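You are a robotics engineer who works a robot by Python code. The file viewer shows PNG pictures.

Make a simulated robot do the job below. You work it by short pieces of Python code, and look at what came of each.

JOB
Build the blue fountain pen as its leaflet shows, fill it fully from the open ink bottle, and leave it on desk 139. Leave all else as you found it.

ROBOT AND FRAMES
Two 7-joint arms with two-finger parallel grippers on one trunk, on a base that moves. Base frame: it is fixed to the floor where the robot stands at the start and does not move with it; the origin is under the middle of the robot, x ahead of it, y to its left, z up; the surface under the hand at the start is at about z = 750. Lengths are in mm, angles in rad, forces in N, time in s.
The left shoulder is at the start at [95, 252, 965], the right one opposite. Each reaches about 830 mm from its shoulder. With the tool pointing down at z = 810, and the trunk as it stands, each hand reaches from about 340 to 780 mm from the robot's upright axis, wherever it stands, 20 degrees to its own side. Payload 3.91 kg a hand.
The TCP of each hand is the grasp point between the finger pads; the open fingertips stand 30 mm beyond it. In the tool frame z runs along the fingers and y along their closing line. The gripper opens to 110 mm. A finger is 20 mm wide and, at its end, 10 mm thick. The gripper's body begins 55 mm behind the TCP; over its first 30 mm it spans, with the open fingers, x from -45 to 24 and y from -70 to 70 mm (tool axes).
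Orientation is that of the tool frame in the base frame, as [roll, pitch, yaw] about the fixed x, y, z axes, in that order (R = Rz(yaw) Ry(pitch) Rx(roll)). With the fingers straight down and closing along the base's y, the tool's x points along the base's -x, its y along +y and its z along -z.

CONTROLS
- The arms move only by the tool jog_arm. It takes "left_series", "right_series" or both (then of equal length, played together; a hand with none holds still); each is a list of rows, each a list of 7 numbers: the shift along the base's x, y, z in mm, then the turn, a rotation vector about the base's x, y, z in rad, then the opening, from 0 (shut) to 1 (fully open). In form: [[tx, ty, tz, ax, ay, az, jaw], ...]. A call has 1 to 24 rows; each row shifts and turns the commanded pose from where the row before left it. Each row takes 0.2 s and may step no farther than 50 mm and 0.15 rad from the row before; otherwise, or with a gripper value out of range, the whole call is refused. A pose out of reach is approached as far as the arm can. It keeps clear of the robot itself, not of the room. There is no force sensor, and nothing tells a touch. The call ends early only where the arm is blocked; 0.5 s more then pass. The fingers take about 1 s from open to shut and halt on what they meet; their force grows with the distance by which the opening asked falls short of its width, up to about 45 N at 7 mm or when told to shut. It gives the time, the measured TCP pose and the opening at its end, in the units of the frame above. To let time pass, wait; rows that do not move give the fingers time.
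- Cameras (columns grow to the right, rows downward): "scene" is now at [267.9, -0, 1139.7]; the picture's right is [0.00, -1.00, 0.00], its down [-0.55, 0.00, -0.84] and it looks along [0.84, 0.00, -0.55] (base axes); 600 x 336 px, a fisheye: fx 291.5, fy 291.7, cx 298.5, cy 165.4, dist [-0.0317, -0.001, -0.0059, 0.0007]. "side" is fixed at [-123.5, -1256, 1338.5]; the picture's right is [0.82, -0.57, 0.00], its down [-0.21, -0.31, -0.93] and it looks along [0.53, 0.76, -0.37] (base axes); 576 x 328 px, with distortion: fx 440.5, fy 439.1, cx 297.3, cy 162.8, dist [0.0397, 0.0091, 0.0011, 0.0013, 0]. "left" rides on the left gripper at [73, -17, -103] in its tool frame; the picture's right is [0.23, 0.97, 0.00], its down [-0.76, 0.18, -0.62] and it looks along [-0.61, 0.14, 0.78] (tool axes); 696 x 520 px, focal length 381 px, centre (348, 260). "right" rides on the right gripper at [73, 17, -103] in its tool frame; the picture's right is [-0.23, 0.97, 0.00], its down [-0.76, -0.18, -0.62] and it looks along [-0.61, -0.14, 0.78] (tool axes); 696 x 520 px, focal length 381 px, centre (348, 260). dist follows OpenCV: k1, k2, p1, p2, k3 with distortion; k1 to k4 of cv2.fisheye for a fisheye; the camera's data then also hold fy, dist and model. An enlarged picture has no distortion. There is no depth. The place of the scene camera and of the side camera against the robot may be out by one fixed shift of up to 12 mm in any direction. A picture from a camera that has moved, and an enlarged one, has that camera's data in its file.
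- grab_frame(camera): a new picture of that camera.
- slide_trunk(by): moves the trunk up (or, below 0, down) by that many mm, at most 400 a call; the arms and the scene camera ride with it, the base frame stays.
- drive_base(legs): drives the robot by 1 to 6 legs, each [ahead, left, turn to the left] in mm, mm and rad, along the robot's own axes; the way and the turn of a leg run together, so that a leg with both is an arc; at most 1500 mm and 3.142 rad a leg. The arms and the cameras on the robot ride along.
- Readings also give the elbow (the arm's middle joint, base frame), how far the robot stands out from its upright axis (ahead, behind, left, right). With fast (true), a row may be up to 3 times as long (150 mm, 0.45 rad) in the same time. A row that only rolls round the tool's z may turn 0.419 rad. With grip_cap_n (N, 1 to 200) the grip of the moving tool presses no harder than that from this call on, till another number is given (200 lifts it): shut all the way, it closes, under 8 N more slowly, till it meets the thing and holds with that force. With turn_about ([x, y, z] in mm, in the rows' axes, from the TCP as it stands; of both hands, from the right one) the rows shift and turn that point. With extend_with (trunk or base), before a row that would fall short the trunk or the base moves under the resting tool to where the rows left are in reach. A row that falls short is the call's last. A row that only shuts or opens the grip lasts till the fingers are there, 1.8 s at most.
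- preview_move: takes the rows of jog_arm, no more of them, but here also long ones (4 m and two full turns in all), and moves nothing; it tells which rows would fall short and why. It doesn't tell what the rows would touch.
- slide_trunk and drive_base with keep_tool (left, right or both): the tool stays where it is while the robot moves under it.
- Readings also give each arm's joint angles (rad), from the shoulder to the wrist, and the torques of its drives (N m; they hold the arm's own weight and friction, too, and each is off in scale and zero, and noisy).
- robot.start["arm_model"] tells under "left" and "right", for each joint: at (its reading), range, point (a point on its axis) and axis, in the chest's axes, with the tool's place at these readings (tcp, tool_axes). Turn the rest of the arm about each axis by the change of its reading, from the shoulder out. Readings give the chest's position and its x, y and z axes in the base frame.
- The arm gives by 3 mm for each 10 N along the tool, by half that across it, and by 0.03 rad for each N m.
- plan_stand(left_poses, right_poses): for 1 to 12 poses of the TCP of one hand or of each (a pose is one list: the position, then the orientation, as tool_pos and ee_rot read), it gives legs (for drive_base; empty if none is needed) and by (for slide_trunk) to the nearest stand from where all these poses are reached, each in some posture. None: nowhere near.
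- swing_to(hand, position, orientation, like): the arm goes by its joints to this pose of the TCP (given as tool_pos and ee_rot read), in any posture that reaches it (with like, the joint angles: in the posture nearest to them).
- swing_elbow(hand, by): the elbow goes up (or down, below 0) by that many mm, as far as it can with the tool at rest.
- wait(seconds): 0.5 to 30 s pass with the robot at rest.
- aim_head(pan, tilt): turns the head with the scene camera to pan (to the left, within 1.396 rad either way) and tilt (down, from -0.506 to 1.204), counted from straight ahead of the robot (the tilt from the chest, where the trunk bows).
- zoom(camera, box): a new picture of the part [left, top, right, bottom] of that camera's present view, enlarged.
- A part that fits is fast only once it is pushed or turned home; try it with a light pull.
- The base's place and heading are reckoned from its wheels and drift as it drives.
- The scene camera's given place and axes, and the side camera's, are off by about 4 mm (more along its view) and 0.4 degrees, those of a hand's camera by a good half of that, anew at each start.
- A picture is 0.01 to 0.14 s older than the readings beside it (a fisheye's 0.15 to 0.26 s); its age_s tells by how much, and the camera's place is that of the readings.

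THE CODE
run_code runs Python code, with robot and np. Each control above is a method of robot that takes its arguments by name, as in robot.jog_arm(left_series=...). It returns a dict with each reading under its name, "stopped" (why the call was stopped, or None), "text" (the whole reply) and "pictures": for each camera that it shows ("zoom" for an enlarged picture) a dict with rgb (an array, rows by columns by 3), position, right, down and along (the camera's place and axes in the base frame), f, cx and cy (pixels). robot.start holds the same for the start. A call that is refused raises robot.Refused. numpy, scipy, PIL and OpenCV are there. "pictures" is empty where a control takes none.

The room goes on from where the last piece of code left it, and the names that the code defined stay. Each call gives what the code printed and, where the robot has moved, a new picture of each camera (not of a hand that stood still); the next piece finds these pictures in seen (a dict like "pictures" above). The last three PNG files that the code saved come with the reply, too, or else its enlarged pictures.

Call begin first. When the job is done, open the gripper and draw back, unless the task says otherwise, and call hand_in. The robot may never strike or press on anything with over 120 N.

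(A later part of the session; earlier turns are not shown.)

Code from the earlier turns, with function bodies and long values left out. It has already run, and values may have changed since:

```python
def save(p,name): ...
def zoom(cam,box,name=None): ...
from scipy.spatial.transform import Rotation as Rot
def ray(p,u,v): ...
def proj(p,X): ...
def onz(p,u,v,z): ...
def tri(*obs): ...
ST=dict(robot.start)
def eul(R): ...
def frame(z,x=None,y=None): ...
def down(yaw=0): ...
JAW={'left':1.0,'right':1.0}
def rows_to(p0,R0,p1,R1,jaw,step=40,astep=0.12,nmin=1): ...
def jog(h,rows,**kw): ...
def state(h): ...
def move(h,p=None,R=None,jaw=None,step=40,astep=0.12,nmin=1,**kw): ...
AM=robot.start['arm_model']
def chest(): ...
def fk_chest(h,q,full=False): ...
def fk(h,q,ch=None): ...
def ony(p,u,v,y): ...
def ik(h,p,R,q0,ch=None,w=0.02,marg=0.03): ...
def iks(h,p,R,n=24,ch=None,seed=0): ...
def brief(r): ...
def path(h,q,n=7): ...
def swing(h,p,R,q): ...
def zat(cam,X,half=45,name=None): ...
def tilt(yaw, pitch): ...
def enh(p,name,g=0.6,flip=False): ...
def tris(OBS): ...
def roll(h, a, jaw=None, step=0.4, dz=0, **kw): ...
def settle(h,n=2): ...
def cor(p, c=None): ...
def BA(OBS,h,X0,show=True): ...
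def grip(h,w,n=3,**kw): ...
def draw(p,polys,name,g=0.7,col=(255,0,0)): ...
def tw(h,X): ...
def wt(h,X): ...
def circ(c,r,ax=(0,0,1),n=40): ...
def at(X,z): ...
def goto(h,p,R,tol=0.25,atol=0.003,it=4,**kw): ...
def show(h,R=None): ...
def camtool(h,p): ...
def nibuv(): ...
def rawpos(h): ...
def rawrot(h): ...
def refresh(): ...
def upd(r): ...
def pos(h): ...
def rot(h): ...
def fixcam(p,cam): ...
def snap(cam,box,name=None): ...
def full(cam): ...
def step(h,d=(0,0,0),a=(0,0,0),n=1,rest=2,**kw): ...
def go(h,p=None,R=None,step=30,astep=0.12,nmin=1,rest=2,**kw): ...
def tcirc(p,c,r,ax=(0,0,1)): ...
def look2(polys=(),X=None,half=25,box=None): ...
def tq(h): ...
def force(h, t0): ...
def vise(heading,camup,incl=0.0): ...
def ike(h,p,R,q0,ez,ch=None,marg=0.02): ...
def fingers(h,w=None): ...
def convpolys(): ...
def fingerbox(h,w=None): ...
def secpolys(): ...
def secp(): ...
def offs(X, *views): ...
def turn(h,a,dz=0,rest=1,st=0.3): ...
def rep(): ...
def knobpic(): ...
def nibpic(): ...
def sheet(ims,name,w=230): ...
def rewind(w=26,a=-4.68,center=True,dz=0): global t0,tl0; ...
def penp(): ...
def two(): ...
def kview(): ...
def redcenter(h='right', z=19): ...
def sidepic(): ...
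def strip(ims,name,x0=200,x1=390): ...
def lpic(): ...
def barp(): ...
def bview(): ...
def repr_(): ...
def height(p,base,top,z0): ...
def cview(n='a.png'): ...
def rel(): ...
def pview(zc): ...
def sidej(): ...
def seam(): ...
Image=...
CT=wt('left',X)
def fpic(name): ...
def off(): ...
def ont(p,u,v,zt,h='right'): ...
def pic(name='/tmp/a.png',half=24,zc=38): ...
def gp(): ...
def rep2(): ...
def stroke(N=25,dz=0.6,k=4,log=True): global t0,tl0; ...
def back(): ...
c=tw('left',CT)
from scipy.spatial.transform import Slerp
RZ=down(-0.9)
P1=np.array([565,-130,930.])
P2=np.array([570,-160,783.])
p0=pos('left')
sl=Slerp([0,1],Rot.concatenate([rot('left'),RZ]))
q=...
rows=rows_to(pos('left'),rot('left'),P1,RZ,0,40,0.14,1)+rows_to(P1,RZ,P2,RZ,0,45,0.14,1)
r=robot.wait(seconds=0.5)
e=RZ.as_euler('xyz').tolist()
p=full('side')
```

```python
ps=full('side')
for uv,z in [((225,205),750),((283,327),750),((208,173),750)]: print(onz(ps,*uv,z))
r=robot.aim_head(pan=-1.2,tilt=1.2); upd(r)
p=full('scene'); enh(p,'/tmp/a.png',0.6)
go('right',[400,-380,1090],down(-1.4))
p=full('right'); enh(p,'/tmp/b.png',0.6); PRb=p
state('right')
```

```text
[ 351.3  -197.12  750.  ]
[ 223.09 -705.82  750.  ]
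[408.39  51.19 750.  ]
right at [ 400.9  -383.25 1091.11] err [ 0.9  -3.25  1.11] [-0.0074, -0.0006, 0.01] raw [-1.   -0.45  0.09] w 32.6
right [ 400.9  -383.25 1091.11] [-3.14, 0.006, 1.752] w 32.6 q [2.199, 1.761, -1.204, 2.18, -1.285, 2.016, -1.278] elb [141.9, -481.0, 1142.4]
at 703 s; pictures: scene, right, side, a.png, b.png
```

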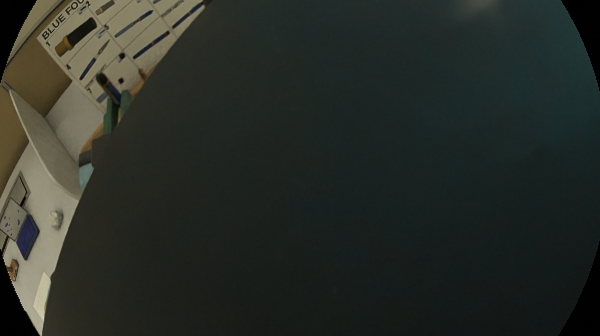

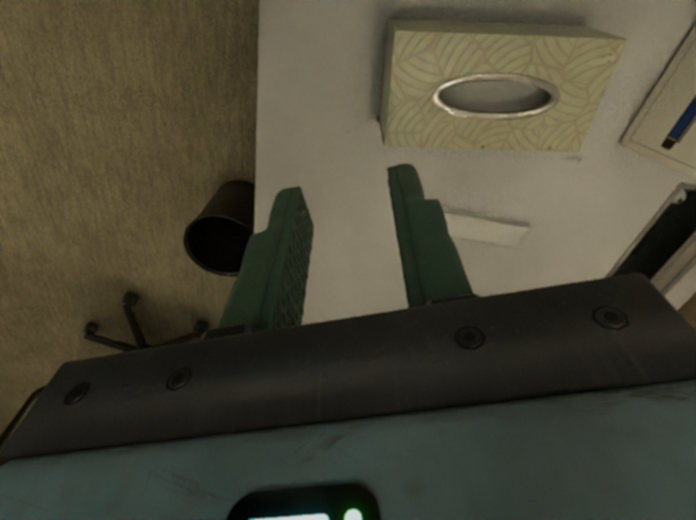

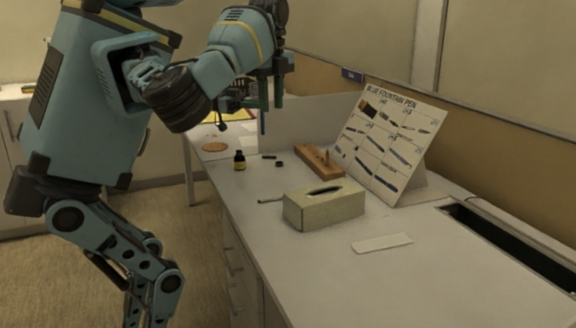

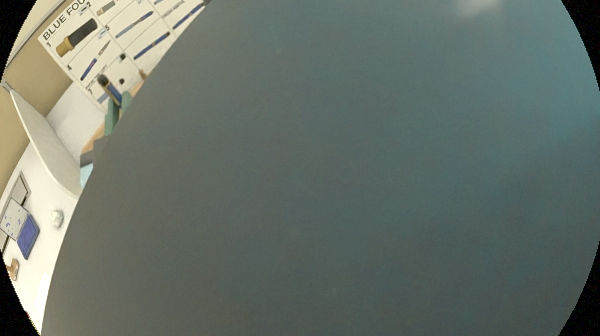

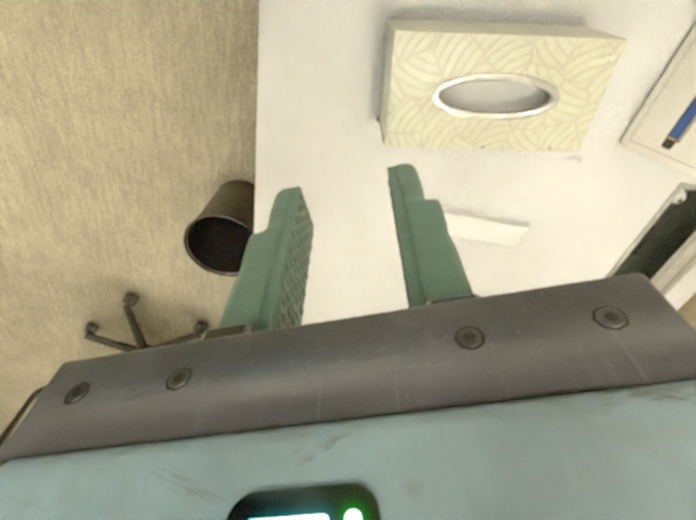

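```python
print('bin',onz(cor(PRb),235,195,0),'chair',onz(cor(PRb),130,298,0))
r=robot.aim_head(pan=0,tilt=0.75); upd(r)
r=robot.drive_base(legs=[[-125,0,0]]); upd(r); print(r['stopped'], r['robot x, y, heading'])
r=robot.drive_base(legs=[[0,0,-0.4]]); upd(r); print(r['stopped'], r['robot x, y, heading'])
state('left');state('right')
print(r['chest position'],r['trunk travel left (down, up)'])
```

```text
bin [ -31.23 -953.63    0.  ] chair [ -609.05 -1438.04     0.  ]
None [-1.8, 102.8, -0.0]
None [-5.2, 102.1, -0.409]
left [ 331.75 -197.75  982.26] [-2.352, 1.569, 2.623] w 13.9 q [1.583, 0.262, -1.669, 2.063, -0.469, -0.923, 1.541] elb [446.7, 245.0, 990.9]
right [  63.57 -454.02 1091.59] [-3.14, 0.005, 1.345] w 32.6 q [2.199, 1.761, -1.204, 2.178, -1.285, 2.016, -1.279] elb [-211.4, -443.6, 1142.4]
[38.8, 86.0, 1145.9] [-400.0, 114.0]
at 708 s; pictures: scene, right, left, side
```

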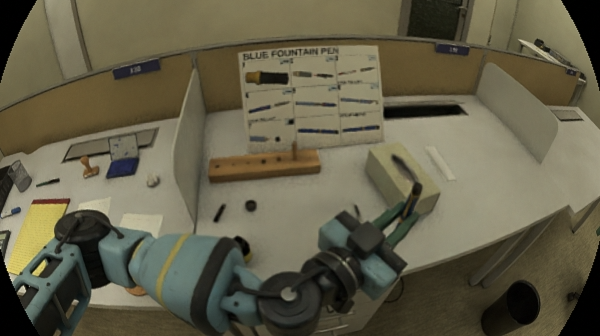

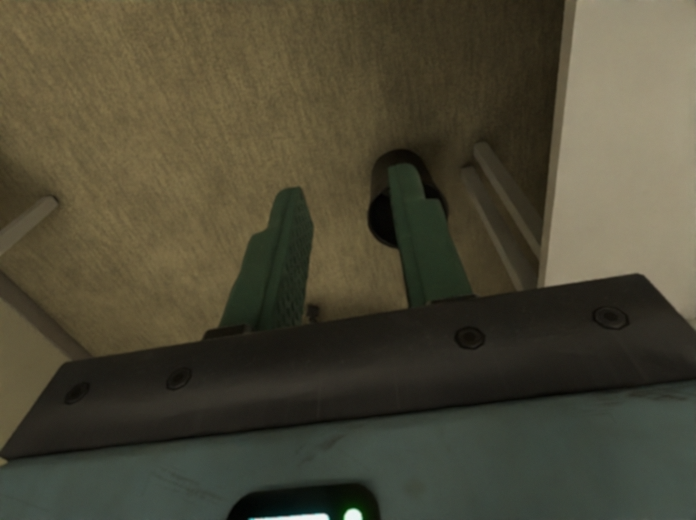

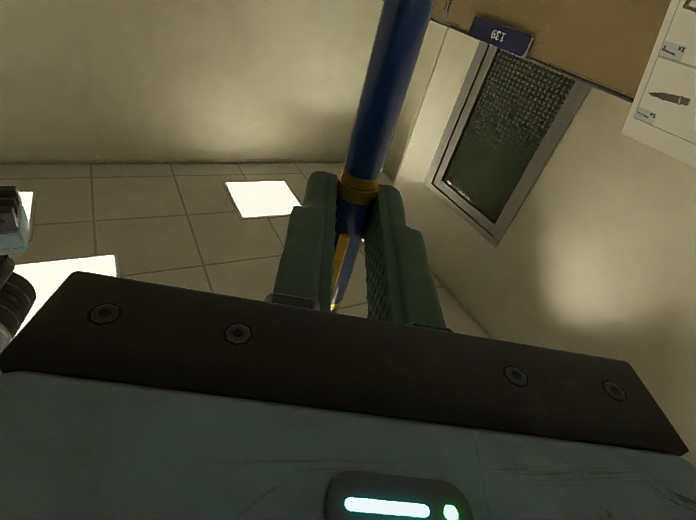

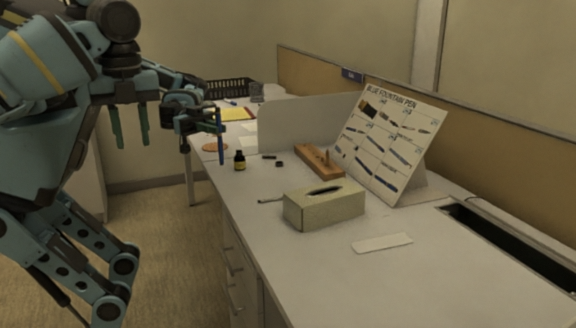

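```python
RZ=down(-0.9)
P1=np.array([500,-150,930.]); P2=np.array([530,-145,783.])
q=np.array(ST['left_joint angles']); p0=pos('left'); sl=Slerp([0,1],Rot.concatenate([rot('left'),RZ]))
for s in np.linspace(0,1,7):
    q,e1,e2=ik('left',p0+(P1-p0)*s,sl(s),q); _,_,pts,_=fk('left',q); print(q.round(2),round(e1,1),round(e2,3),'sh',pts[1].round(),'elb',pts[3].round(),'wr',pts[5].round())
for s in np.linspace(0,1,4):
    q,e1,e2=ik('left',P1+(P2-P1)*s,RZ,q); _,_,pts,_=fk('left',q); print(q.round(2),round(e1,1),round(e2,3),'elb',pts[3].round(),'wr',pts[5].round())
rows=rows_to(pos('left'),rot('left'),P1,RZ,0,40,0.14,1)+rows_to(P1,RZ,P2,RZ,0,45,0.14,1)
print(len(rows)); print(robot.preview_move(left_series=rows)['text'][:1500]); print(JAW)
```

```text
[ 1.58  0.26 -1.67  2.06 -0.47 -0.92  1.54] 0.0 0.0 sh [ 155.  310. 1137.] elb [448. 245. 990.] wr [282. -14. 983.]
[ 1.74  0.29 -1.67  2.09 -0.04 -0.99  1.46] 0.0 0.0 sh [ 155.  310. 1137.] elb [ 468.  245. 1038.] wr [ 303.  -15. 1022.]
[ 1.88  0.29 -1.67  2.04  0.39 -1.01  1.37] 0.0 0.0 sh [ 155.  310. 1137.] elb [ 478.  243. 1083.] wr [ 331.  -27. 1059.]
[ 1.97  0.28 -1.65  1.91  0.8  -1.04  1.2 ] 0.0 0.0 sh [ 155.  310. 1137.] elb [ 481.  237. 1113.] wr [ 365.  -49. 1090.]
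[ 2.    0.23 -1.61  1.72  1.15 -1.16  0.98] 0.0 0.0 sh [ 155.  310. 1137.] elb [ 477.  221. 1125.] wr [ 405.  -79. 1112.]
[ 2.01  0.15 -1.58  1.46  1.39 -1.34  0.79] 0.0 0.0 sh [ 155.  310. 1137.] elb [ 469.  195. 1128.] wr [ 451. -113. 1122.]
[ 2.01  0.02 -1.57  1.12  1.54 -1.55  0.61] 0.0 0.0 sh [ 155.  310. 1137.] elb [ 451.  155. 1126.] wr [ 500. -150. 1120.]
[ 2.01  0.02 -1.57  1.12  1.54 -1.55  0.61] 0.0 0.0 elb [ 451.  155. 1126.] wr [ 500. -150. 1120.]
[ 1.93  0.01 -1.61  1.06  1.5  -1.48  0.57] 0.0 0.0 elb [ 448.  153. 1101.] wr [ 510. -148. 1071.]
[ 1.86 -0.02 -1.65  0.96  1.47 -1.41  0.5 ] 0.0 0.0 elb [ 440.  147. 1075.] wr [ 520. -147. 1022.]
[ 1.78 -0.07 -1.68  0.81  1.44 -1.33  0.42] 0.0 0.0 elb [ 427.  136. 1050.] wr [ 530. -145.  973.]
16
every row is in reach
{'left': 0.0, 'right': 0.2909090909090909}
at 709 s; pictures: scene, left, side
```

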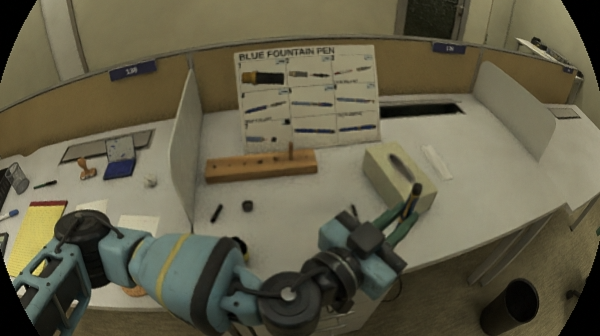

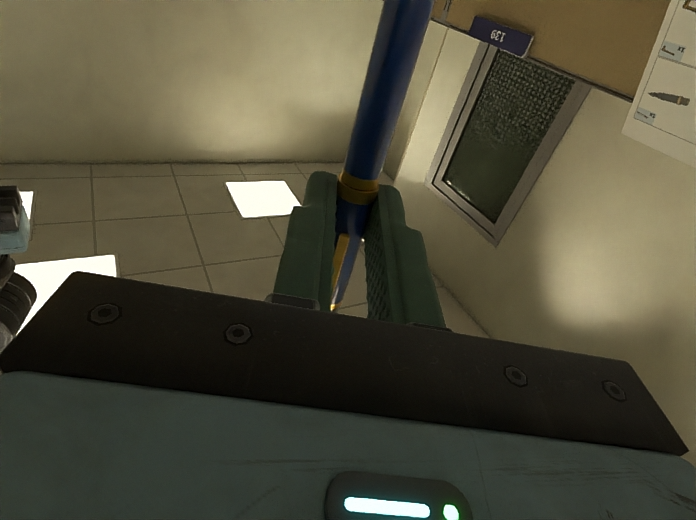

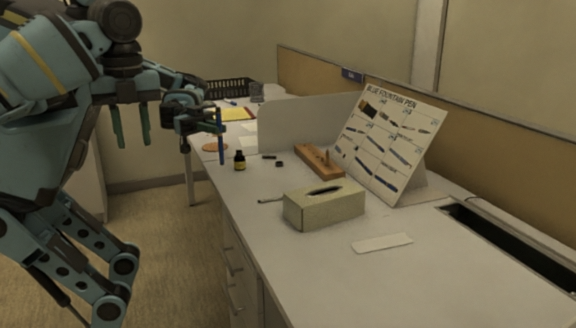

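```python
go('left',P1,RZ,step=25,astep=0.09)
state('left')
go('left',[525,-145,830],RZ,step=20)
state('left')
pen=[tw('left',[-60,0,21.5]),tw('left',[100,0,21.5])]
print(pen)
p=zat('side',tw('left',[20,0,50]),30); enh(p,'/tmp/a.png',0.7)
p=zat('scene',tw('left',[20,0,50]),55); enh(p,'/tmp/b.png',0.7)
```

```text
left at [ 499.23 -151.56  931.32] err [-0.77 -1.56  1.32] [-0.002, -0.004, 0.0045] raw [-0.33 -0.54  0.08] w 13.9
left [ 499.23 -151.56  931.32] [3.14, 0.005, 2.246] w 13.9 q [2.068, 0.01, -1.677, 1.117, 1.641, -1.487, 0.616] elb [449.9, 155.1, 1142.4]
left at [ 525.76 -144.35  827.88] err [ 0.76  0.65 -2.12] [0.0003, 0.0018, -0.0019] raw [ 1.14 -0.65  1.02] w 13.9
left [ 525.76 -144.35  827.88] [-3.141, 0.002, 2.237] w 13.9 q [1.895, -0.024, -1.745, 0.935, 1.559, -1.351, 0.48] elb [440.0, 142.6, 1086.6]
[array([ 562.93, -191.42,  806.29]), array([463.71, -65.89, 806.51])]
at 715 s; pictures: scene, left, side, a.png, b.png
```

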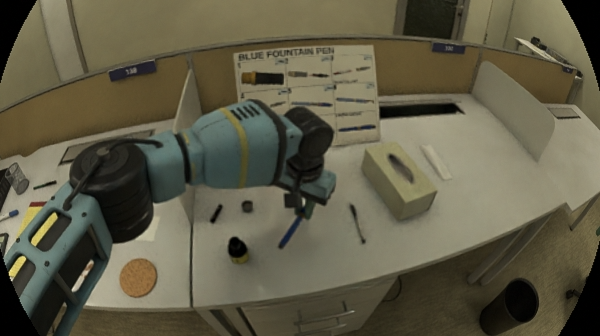

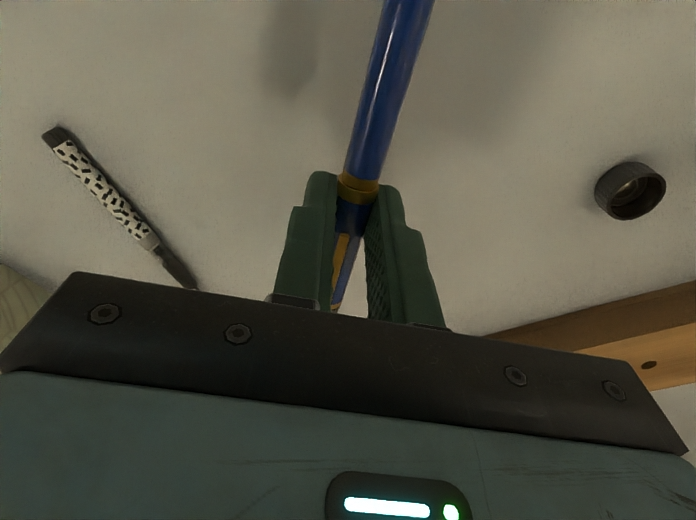

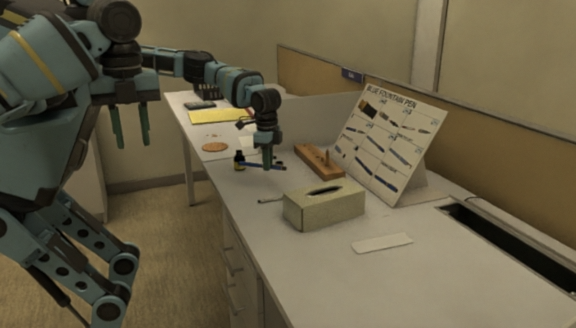

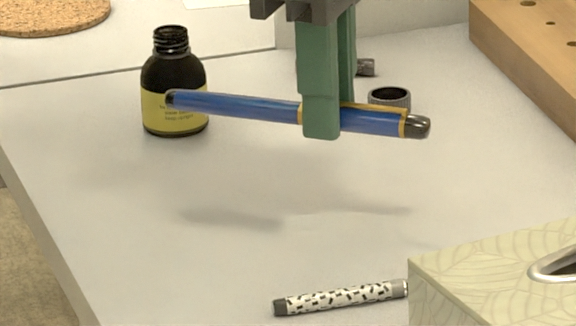

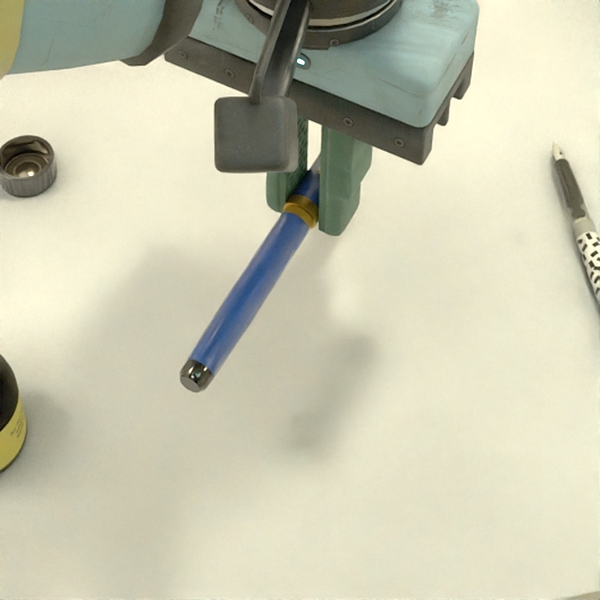

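```python
step('left',(5,-3,790-pos('left')[2]),n=5,rest=3)
print(pos('left'),rawpos('left'))
step('left',(0,0,-2),n=1,rest=3)
tl0=tq('left')
for i in range(7):
    step('left',(0,0,-1.5),n=1,rest=3)
    F=force('left',tl0); print(pos('left'),rawpos('left'),F)
    if F[2]>2.5 or pos('left')[2]<780.5: break
p=zat('side',tw('left',[20,0,25]),25); enh(p,'/tmp/a.png',0.7)
p=zat('scene',tw('left',[20,0,25]),35); enh(p,'/tmp/b.png',0.7)
```

```text
[ 529.94 -145.97  790.65] [ 530.9 -146.   790.5]
[ 529.97 -146.7   787.28] [ 530.5 -146.5  788. ] [ 1.08 -2.25 -1.35]
[ 530.96 -146.21  786.23] [ 530.1 -146.4  786.4] [ 0.8  -0.61  0.04]
[ 529.53 -145.81  784.78] [ 528.9 -146.   785.2] [-1.46  1.05  1.97]
[ 530.09 -146.08  784.21] [ 529.4 -146.7  783.6] [-1.51  2.3   2.14]
[ 529.68 -146.05  782.19] [ 530.2 -145.6  782.2] [ 2.   -2.12 -1.02]
[ 529.63 -146.48  781.24] [ 529.1 -146.9  781.3] [ 0.37 -0.02  0.44]
[ 529.07 -146.53  779.94] [ 528.7 -146.5  780.1] [-0.19  1.11  3.03]
at 724 s; pictures: scene, left, side, a.png, b.png
```

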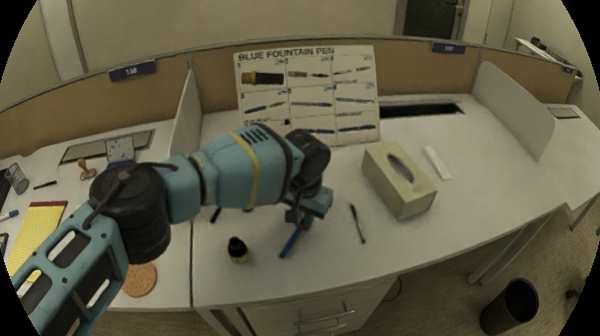

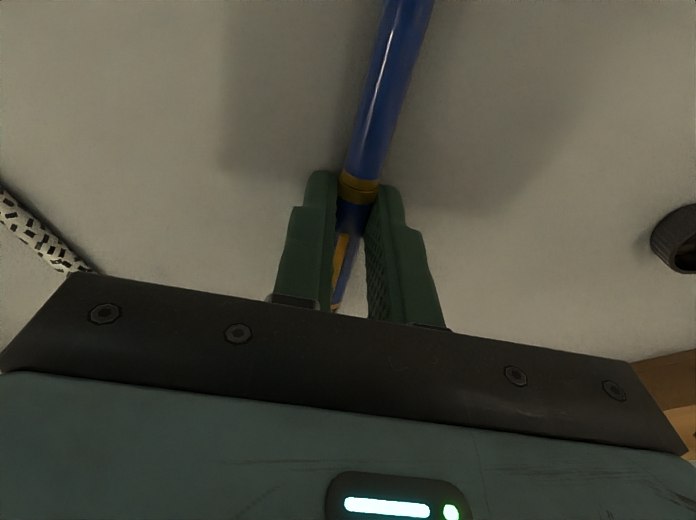

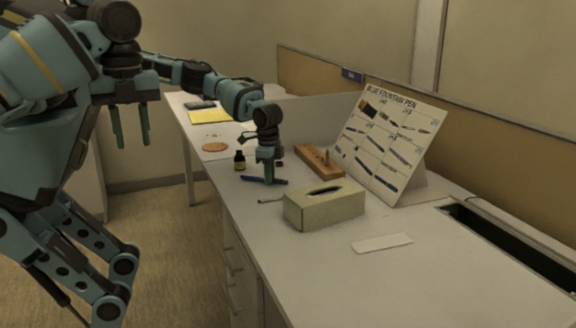

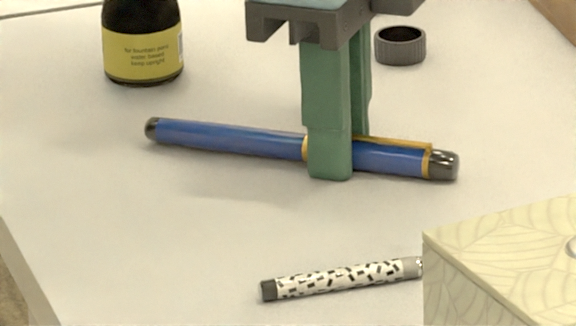

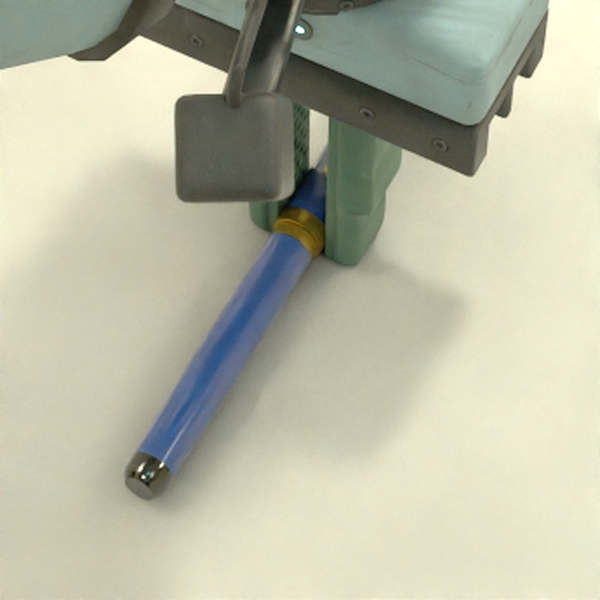

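```python
step('left',(0,0,1.0),n=1,rest=2)
grip('left',19,5)
p=zat('scene',tw('left',[20,0,25]),35); enh(p,'/tmp/a.png',0.7)
for w in (26,34,44,56):
    grip('left',w,4)
r=robot.wait(seconds=2); upd(r)
p=zat('side',tw('left',[20,0,25]),25); enh(p,'/tmp/b.png',0.7)
p=zat('scene',tw('left',[20,0,25]),35); enh(p,'/tmp/c.png',0.7)
```

```text
left width 18.9 [ 529.07 -146.63  779.78]
left width 25.8 [ 529.07 -146.63  779.78]
left width 33.8 [ 529.07 -146.63  779.78]
left width 43.9 [ 529.07 -146.63  779.78]
left width 55.8 [ 529.07 -146.63  779.78]
at 733 s; pictures: scene, left, side, a.png, b.png, c.png
```

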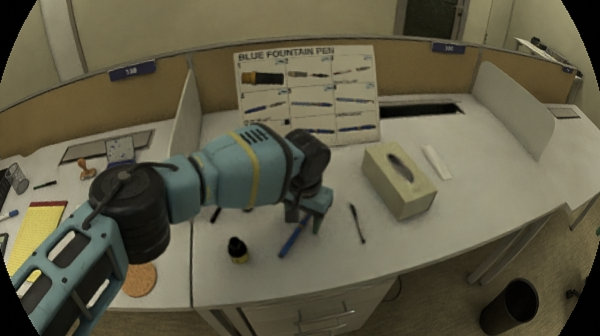

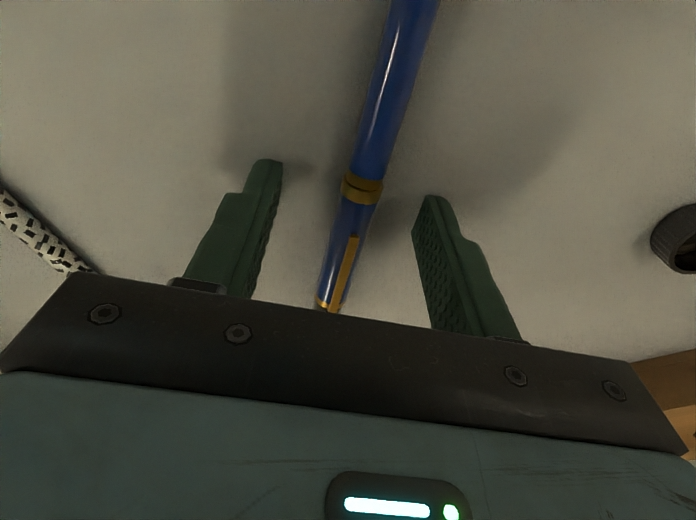

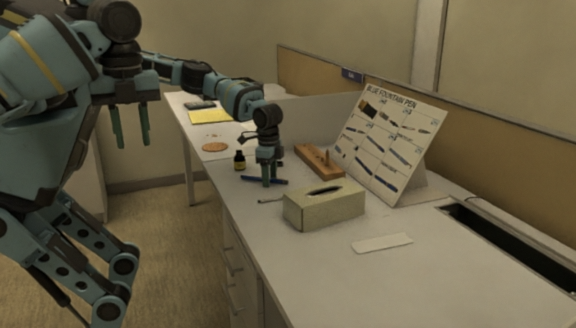

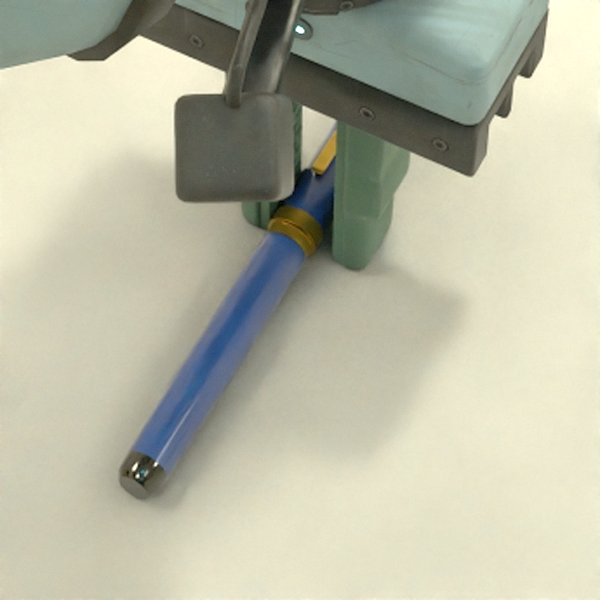

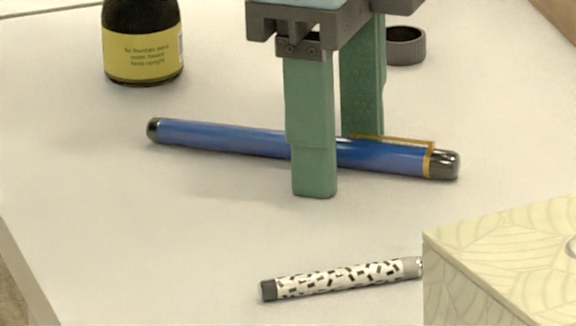

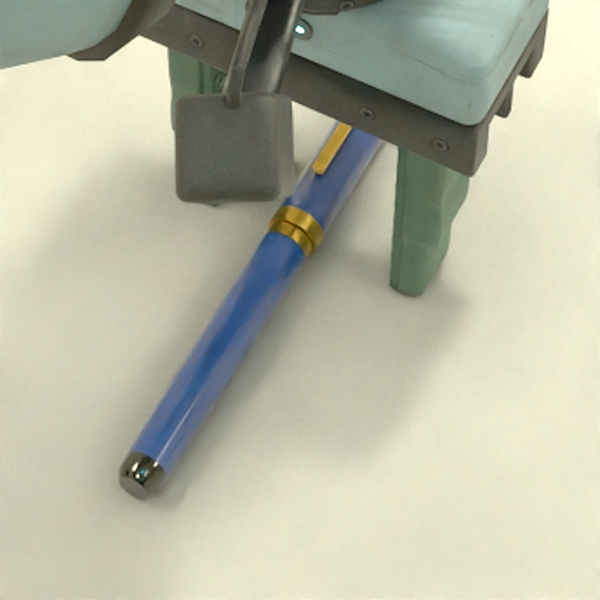

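```python
PEN=[tw('left',[-60,0,22.5]),tw('left',[12,0,22.5]),tw('left',[100,0,22.5])]
step('left',(0,0,50),n=4,rest=1)
step('left',rot('left').apply([-45,0,0])+[0,0,15],n=3,rest=3)
state('left')
p=zat('left',PEN[1],30); enh(p,'/tmp/a.png',0.7)
p=zat('left',tw('left',wt('left',PEN[0])+[12,0,0]),30); enh(p,'/tmp/b.png',0.7)
p=zat('side',PEN[1],25); enh(p,'/tmp/c.png',0.7)
```

```text
> left hand out of reach, approached as far as the arm can: row 3 (row 3: the arm is stretched; short by 7.0 mm and 0.0 rad)
left [ 554.98 -180.45  843.69] [-3.137, -0.004, 2.237] w 55.8 q [1.881, -0.276, -1.693, 0.4, 1.59, -1.403, 0.187] elb [393.1, 76.3, 1085.4]
at 735 s; pictures: scene, left, side, a.png, b.png, c.png
```

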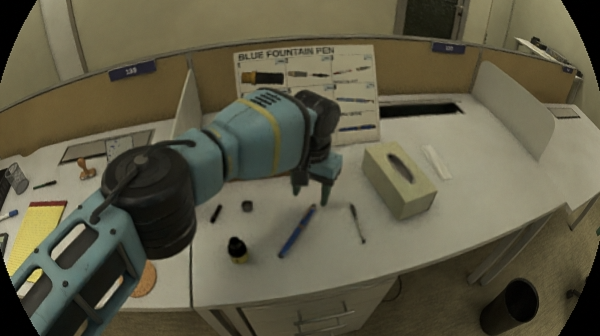

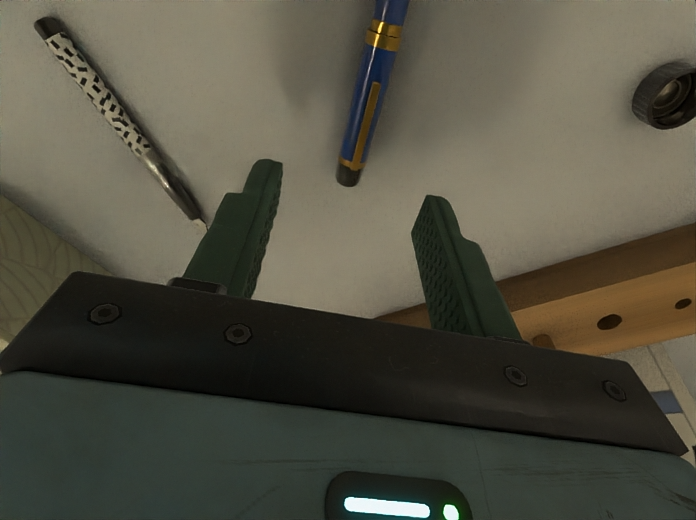

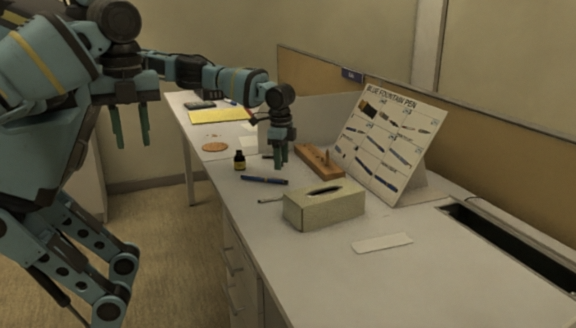

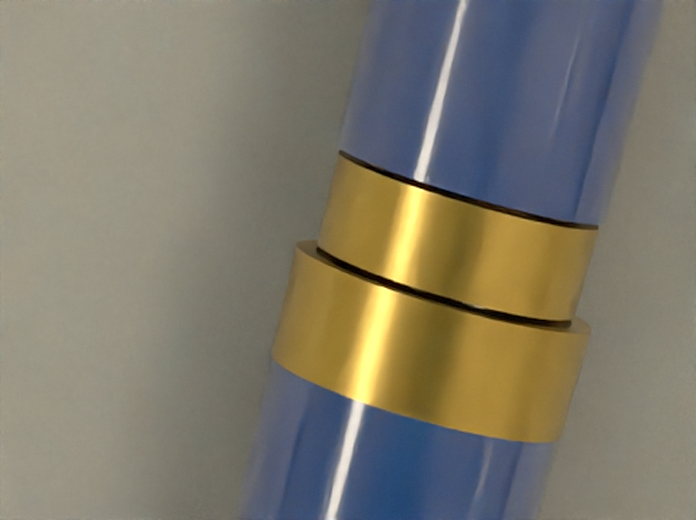

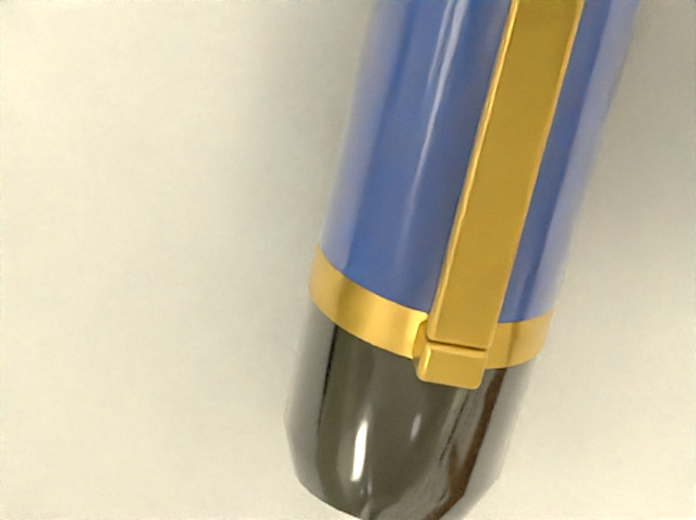

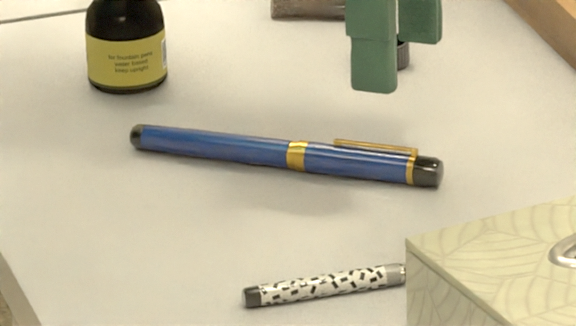

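```python
go('left',[490,-110,960],RZ,step=25)
go('left',[350,90,1020],down(-0.5),step=30)
grip('left',80,2)
r=robot.wait(seconds=3); upd(r)
state('left');state('right')
r=robot.aim_head(pan=0.0,tilt=0.7); upd(r)
p=zat('side',[600,-120,780],55); enh(p,'/tmp/a.png',0.7)
p=zat('scene',[580,-100,760],95); enh(p,'/tmp/b.png',0.7)
try:
    Image.fromarray(np.vstack([robot.start['pictures']['side']['rgb'],full('side')['rgb']])).save('/tmp/c.png')
except Exception as e: print(e)
```

```text
left at [ 489.54 -108.11  960.3 ] err [-0.46  1.89  0.3 ] [-0.0027, -0.0025, 0.0037] raw [ 1.16  0.01 -0.2 ] w 55.8
left at [ 348.82   92.56 1016.93] err [-1.18  2.56 -3.07] [0.0027, 0.002, -0.0017] raw [-0.12  0.04 -0.43] w 55.8
left width 79.9 [ 348.47   92.66 1016.79]
left [ 348.63   92.57 1016.79] [3.138, -0.004, 2.64] w 79.9 q [2.302, 0.686, -1.573, 2.363, 1.833, -1.543, 1.578] elb [475.7, 373.6, 1207.6]
right [  62.65 -456.02 1092.52] [-3.139, 0.006, 1.346] w 32.6 q [2.201, 1.759, -1.201, 2.176, -1.283, 2.019, -1.278] elb [-212.0, -445.9, 1141.7]
at 744 s; pictures: scene, left, side, a.png, b.png, c.png
```

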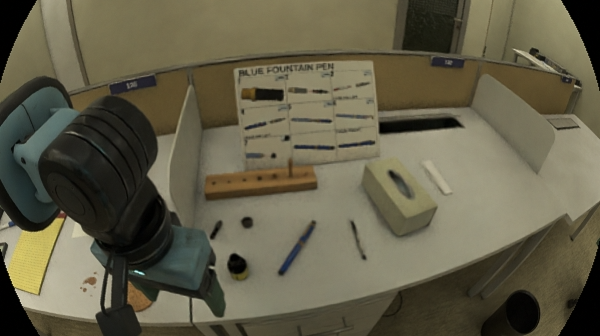

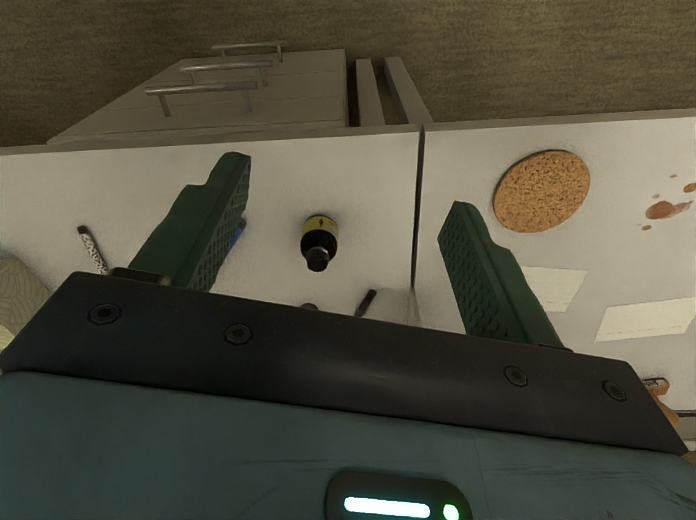

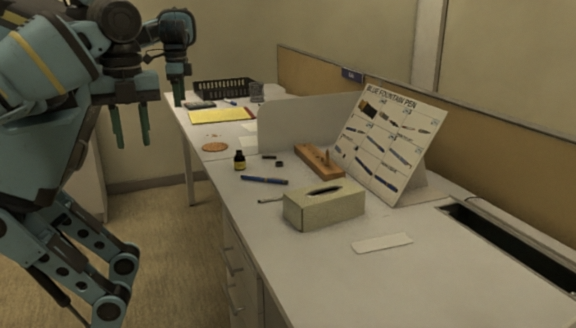

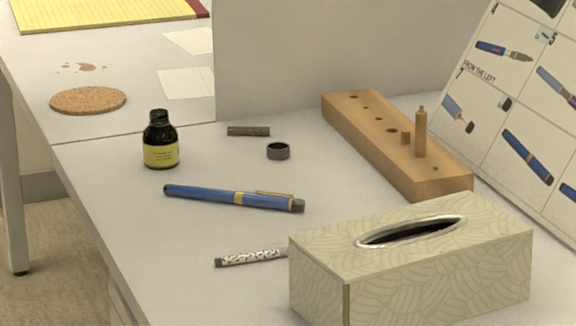

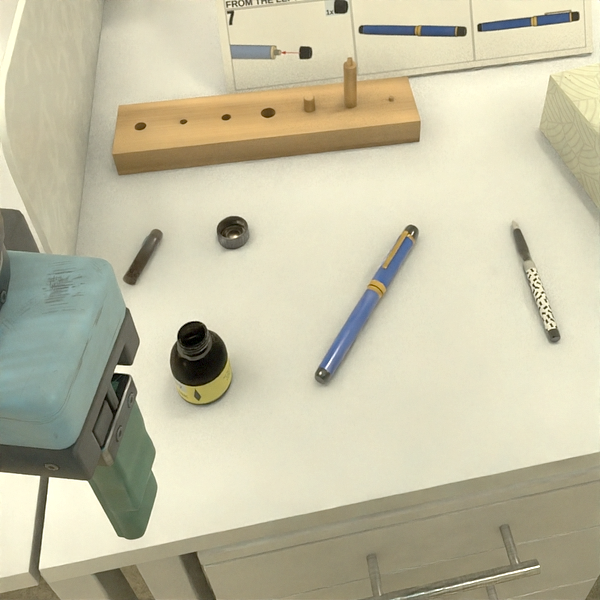

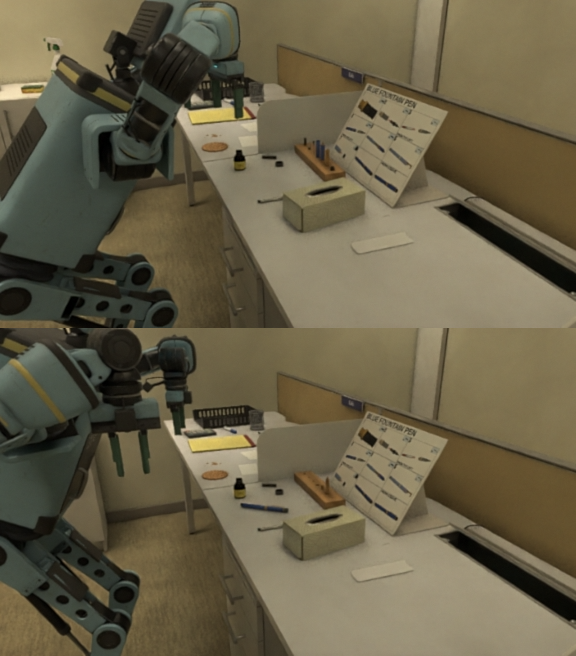

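Request:
hand_in()

```text
Handed in.
```

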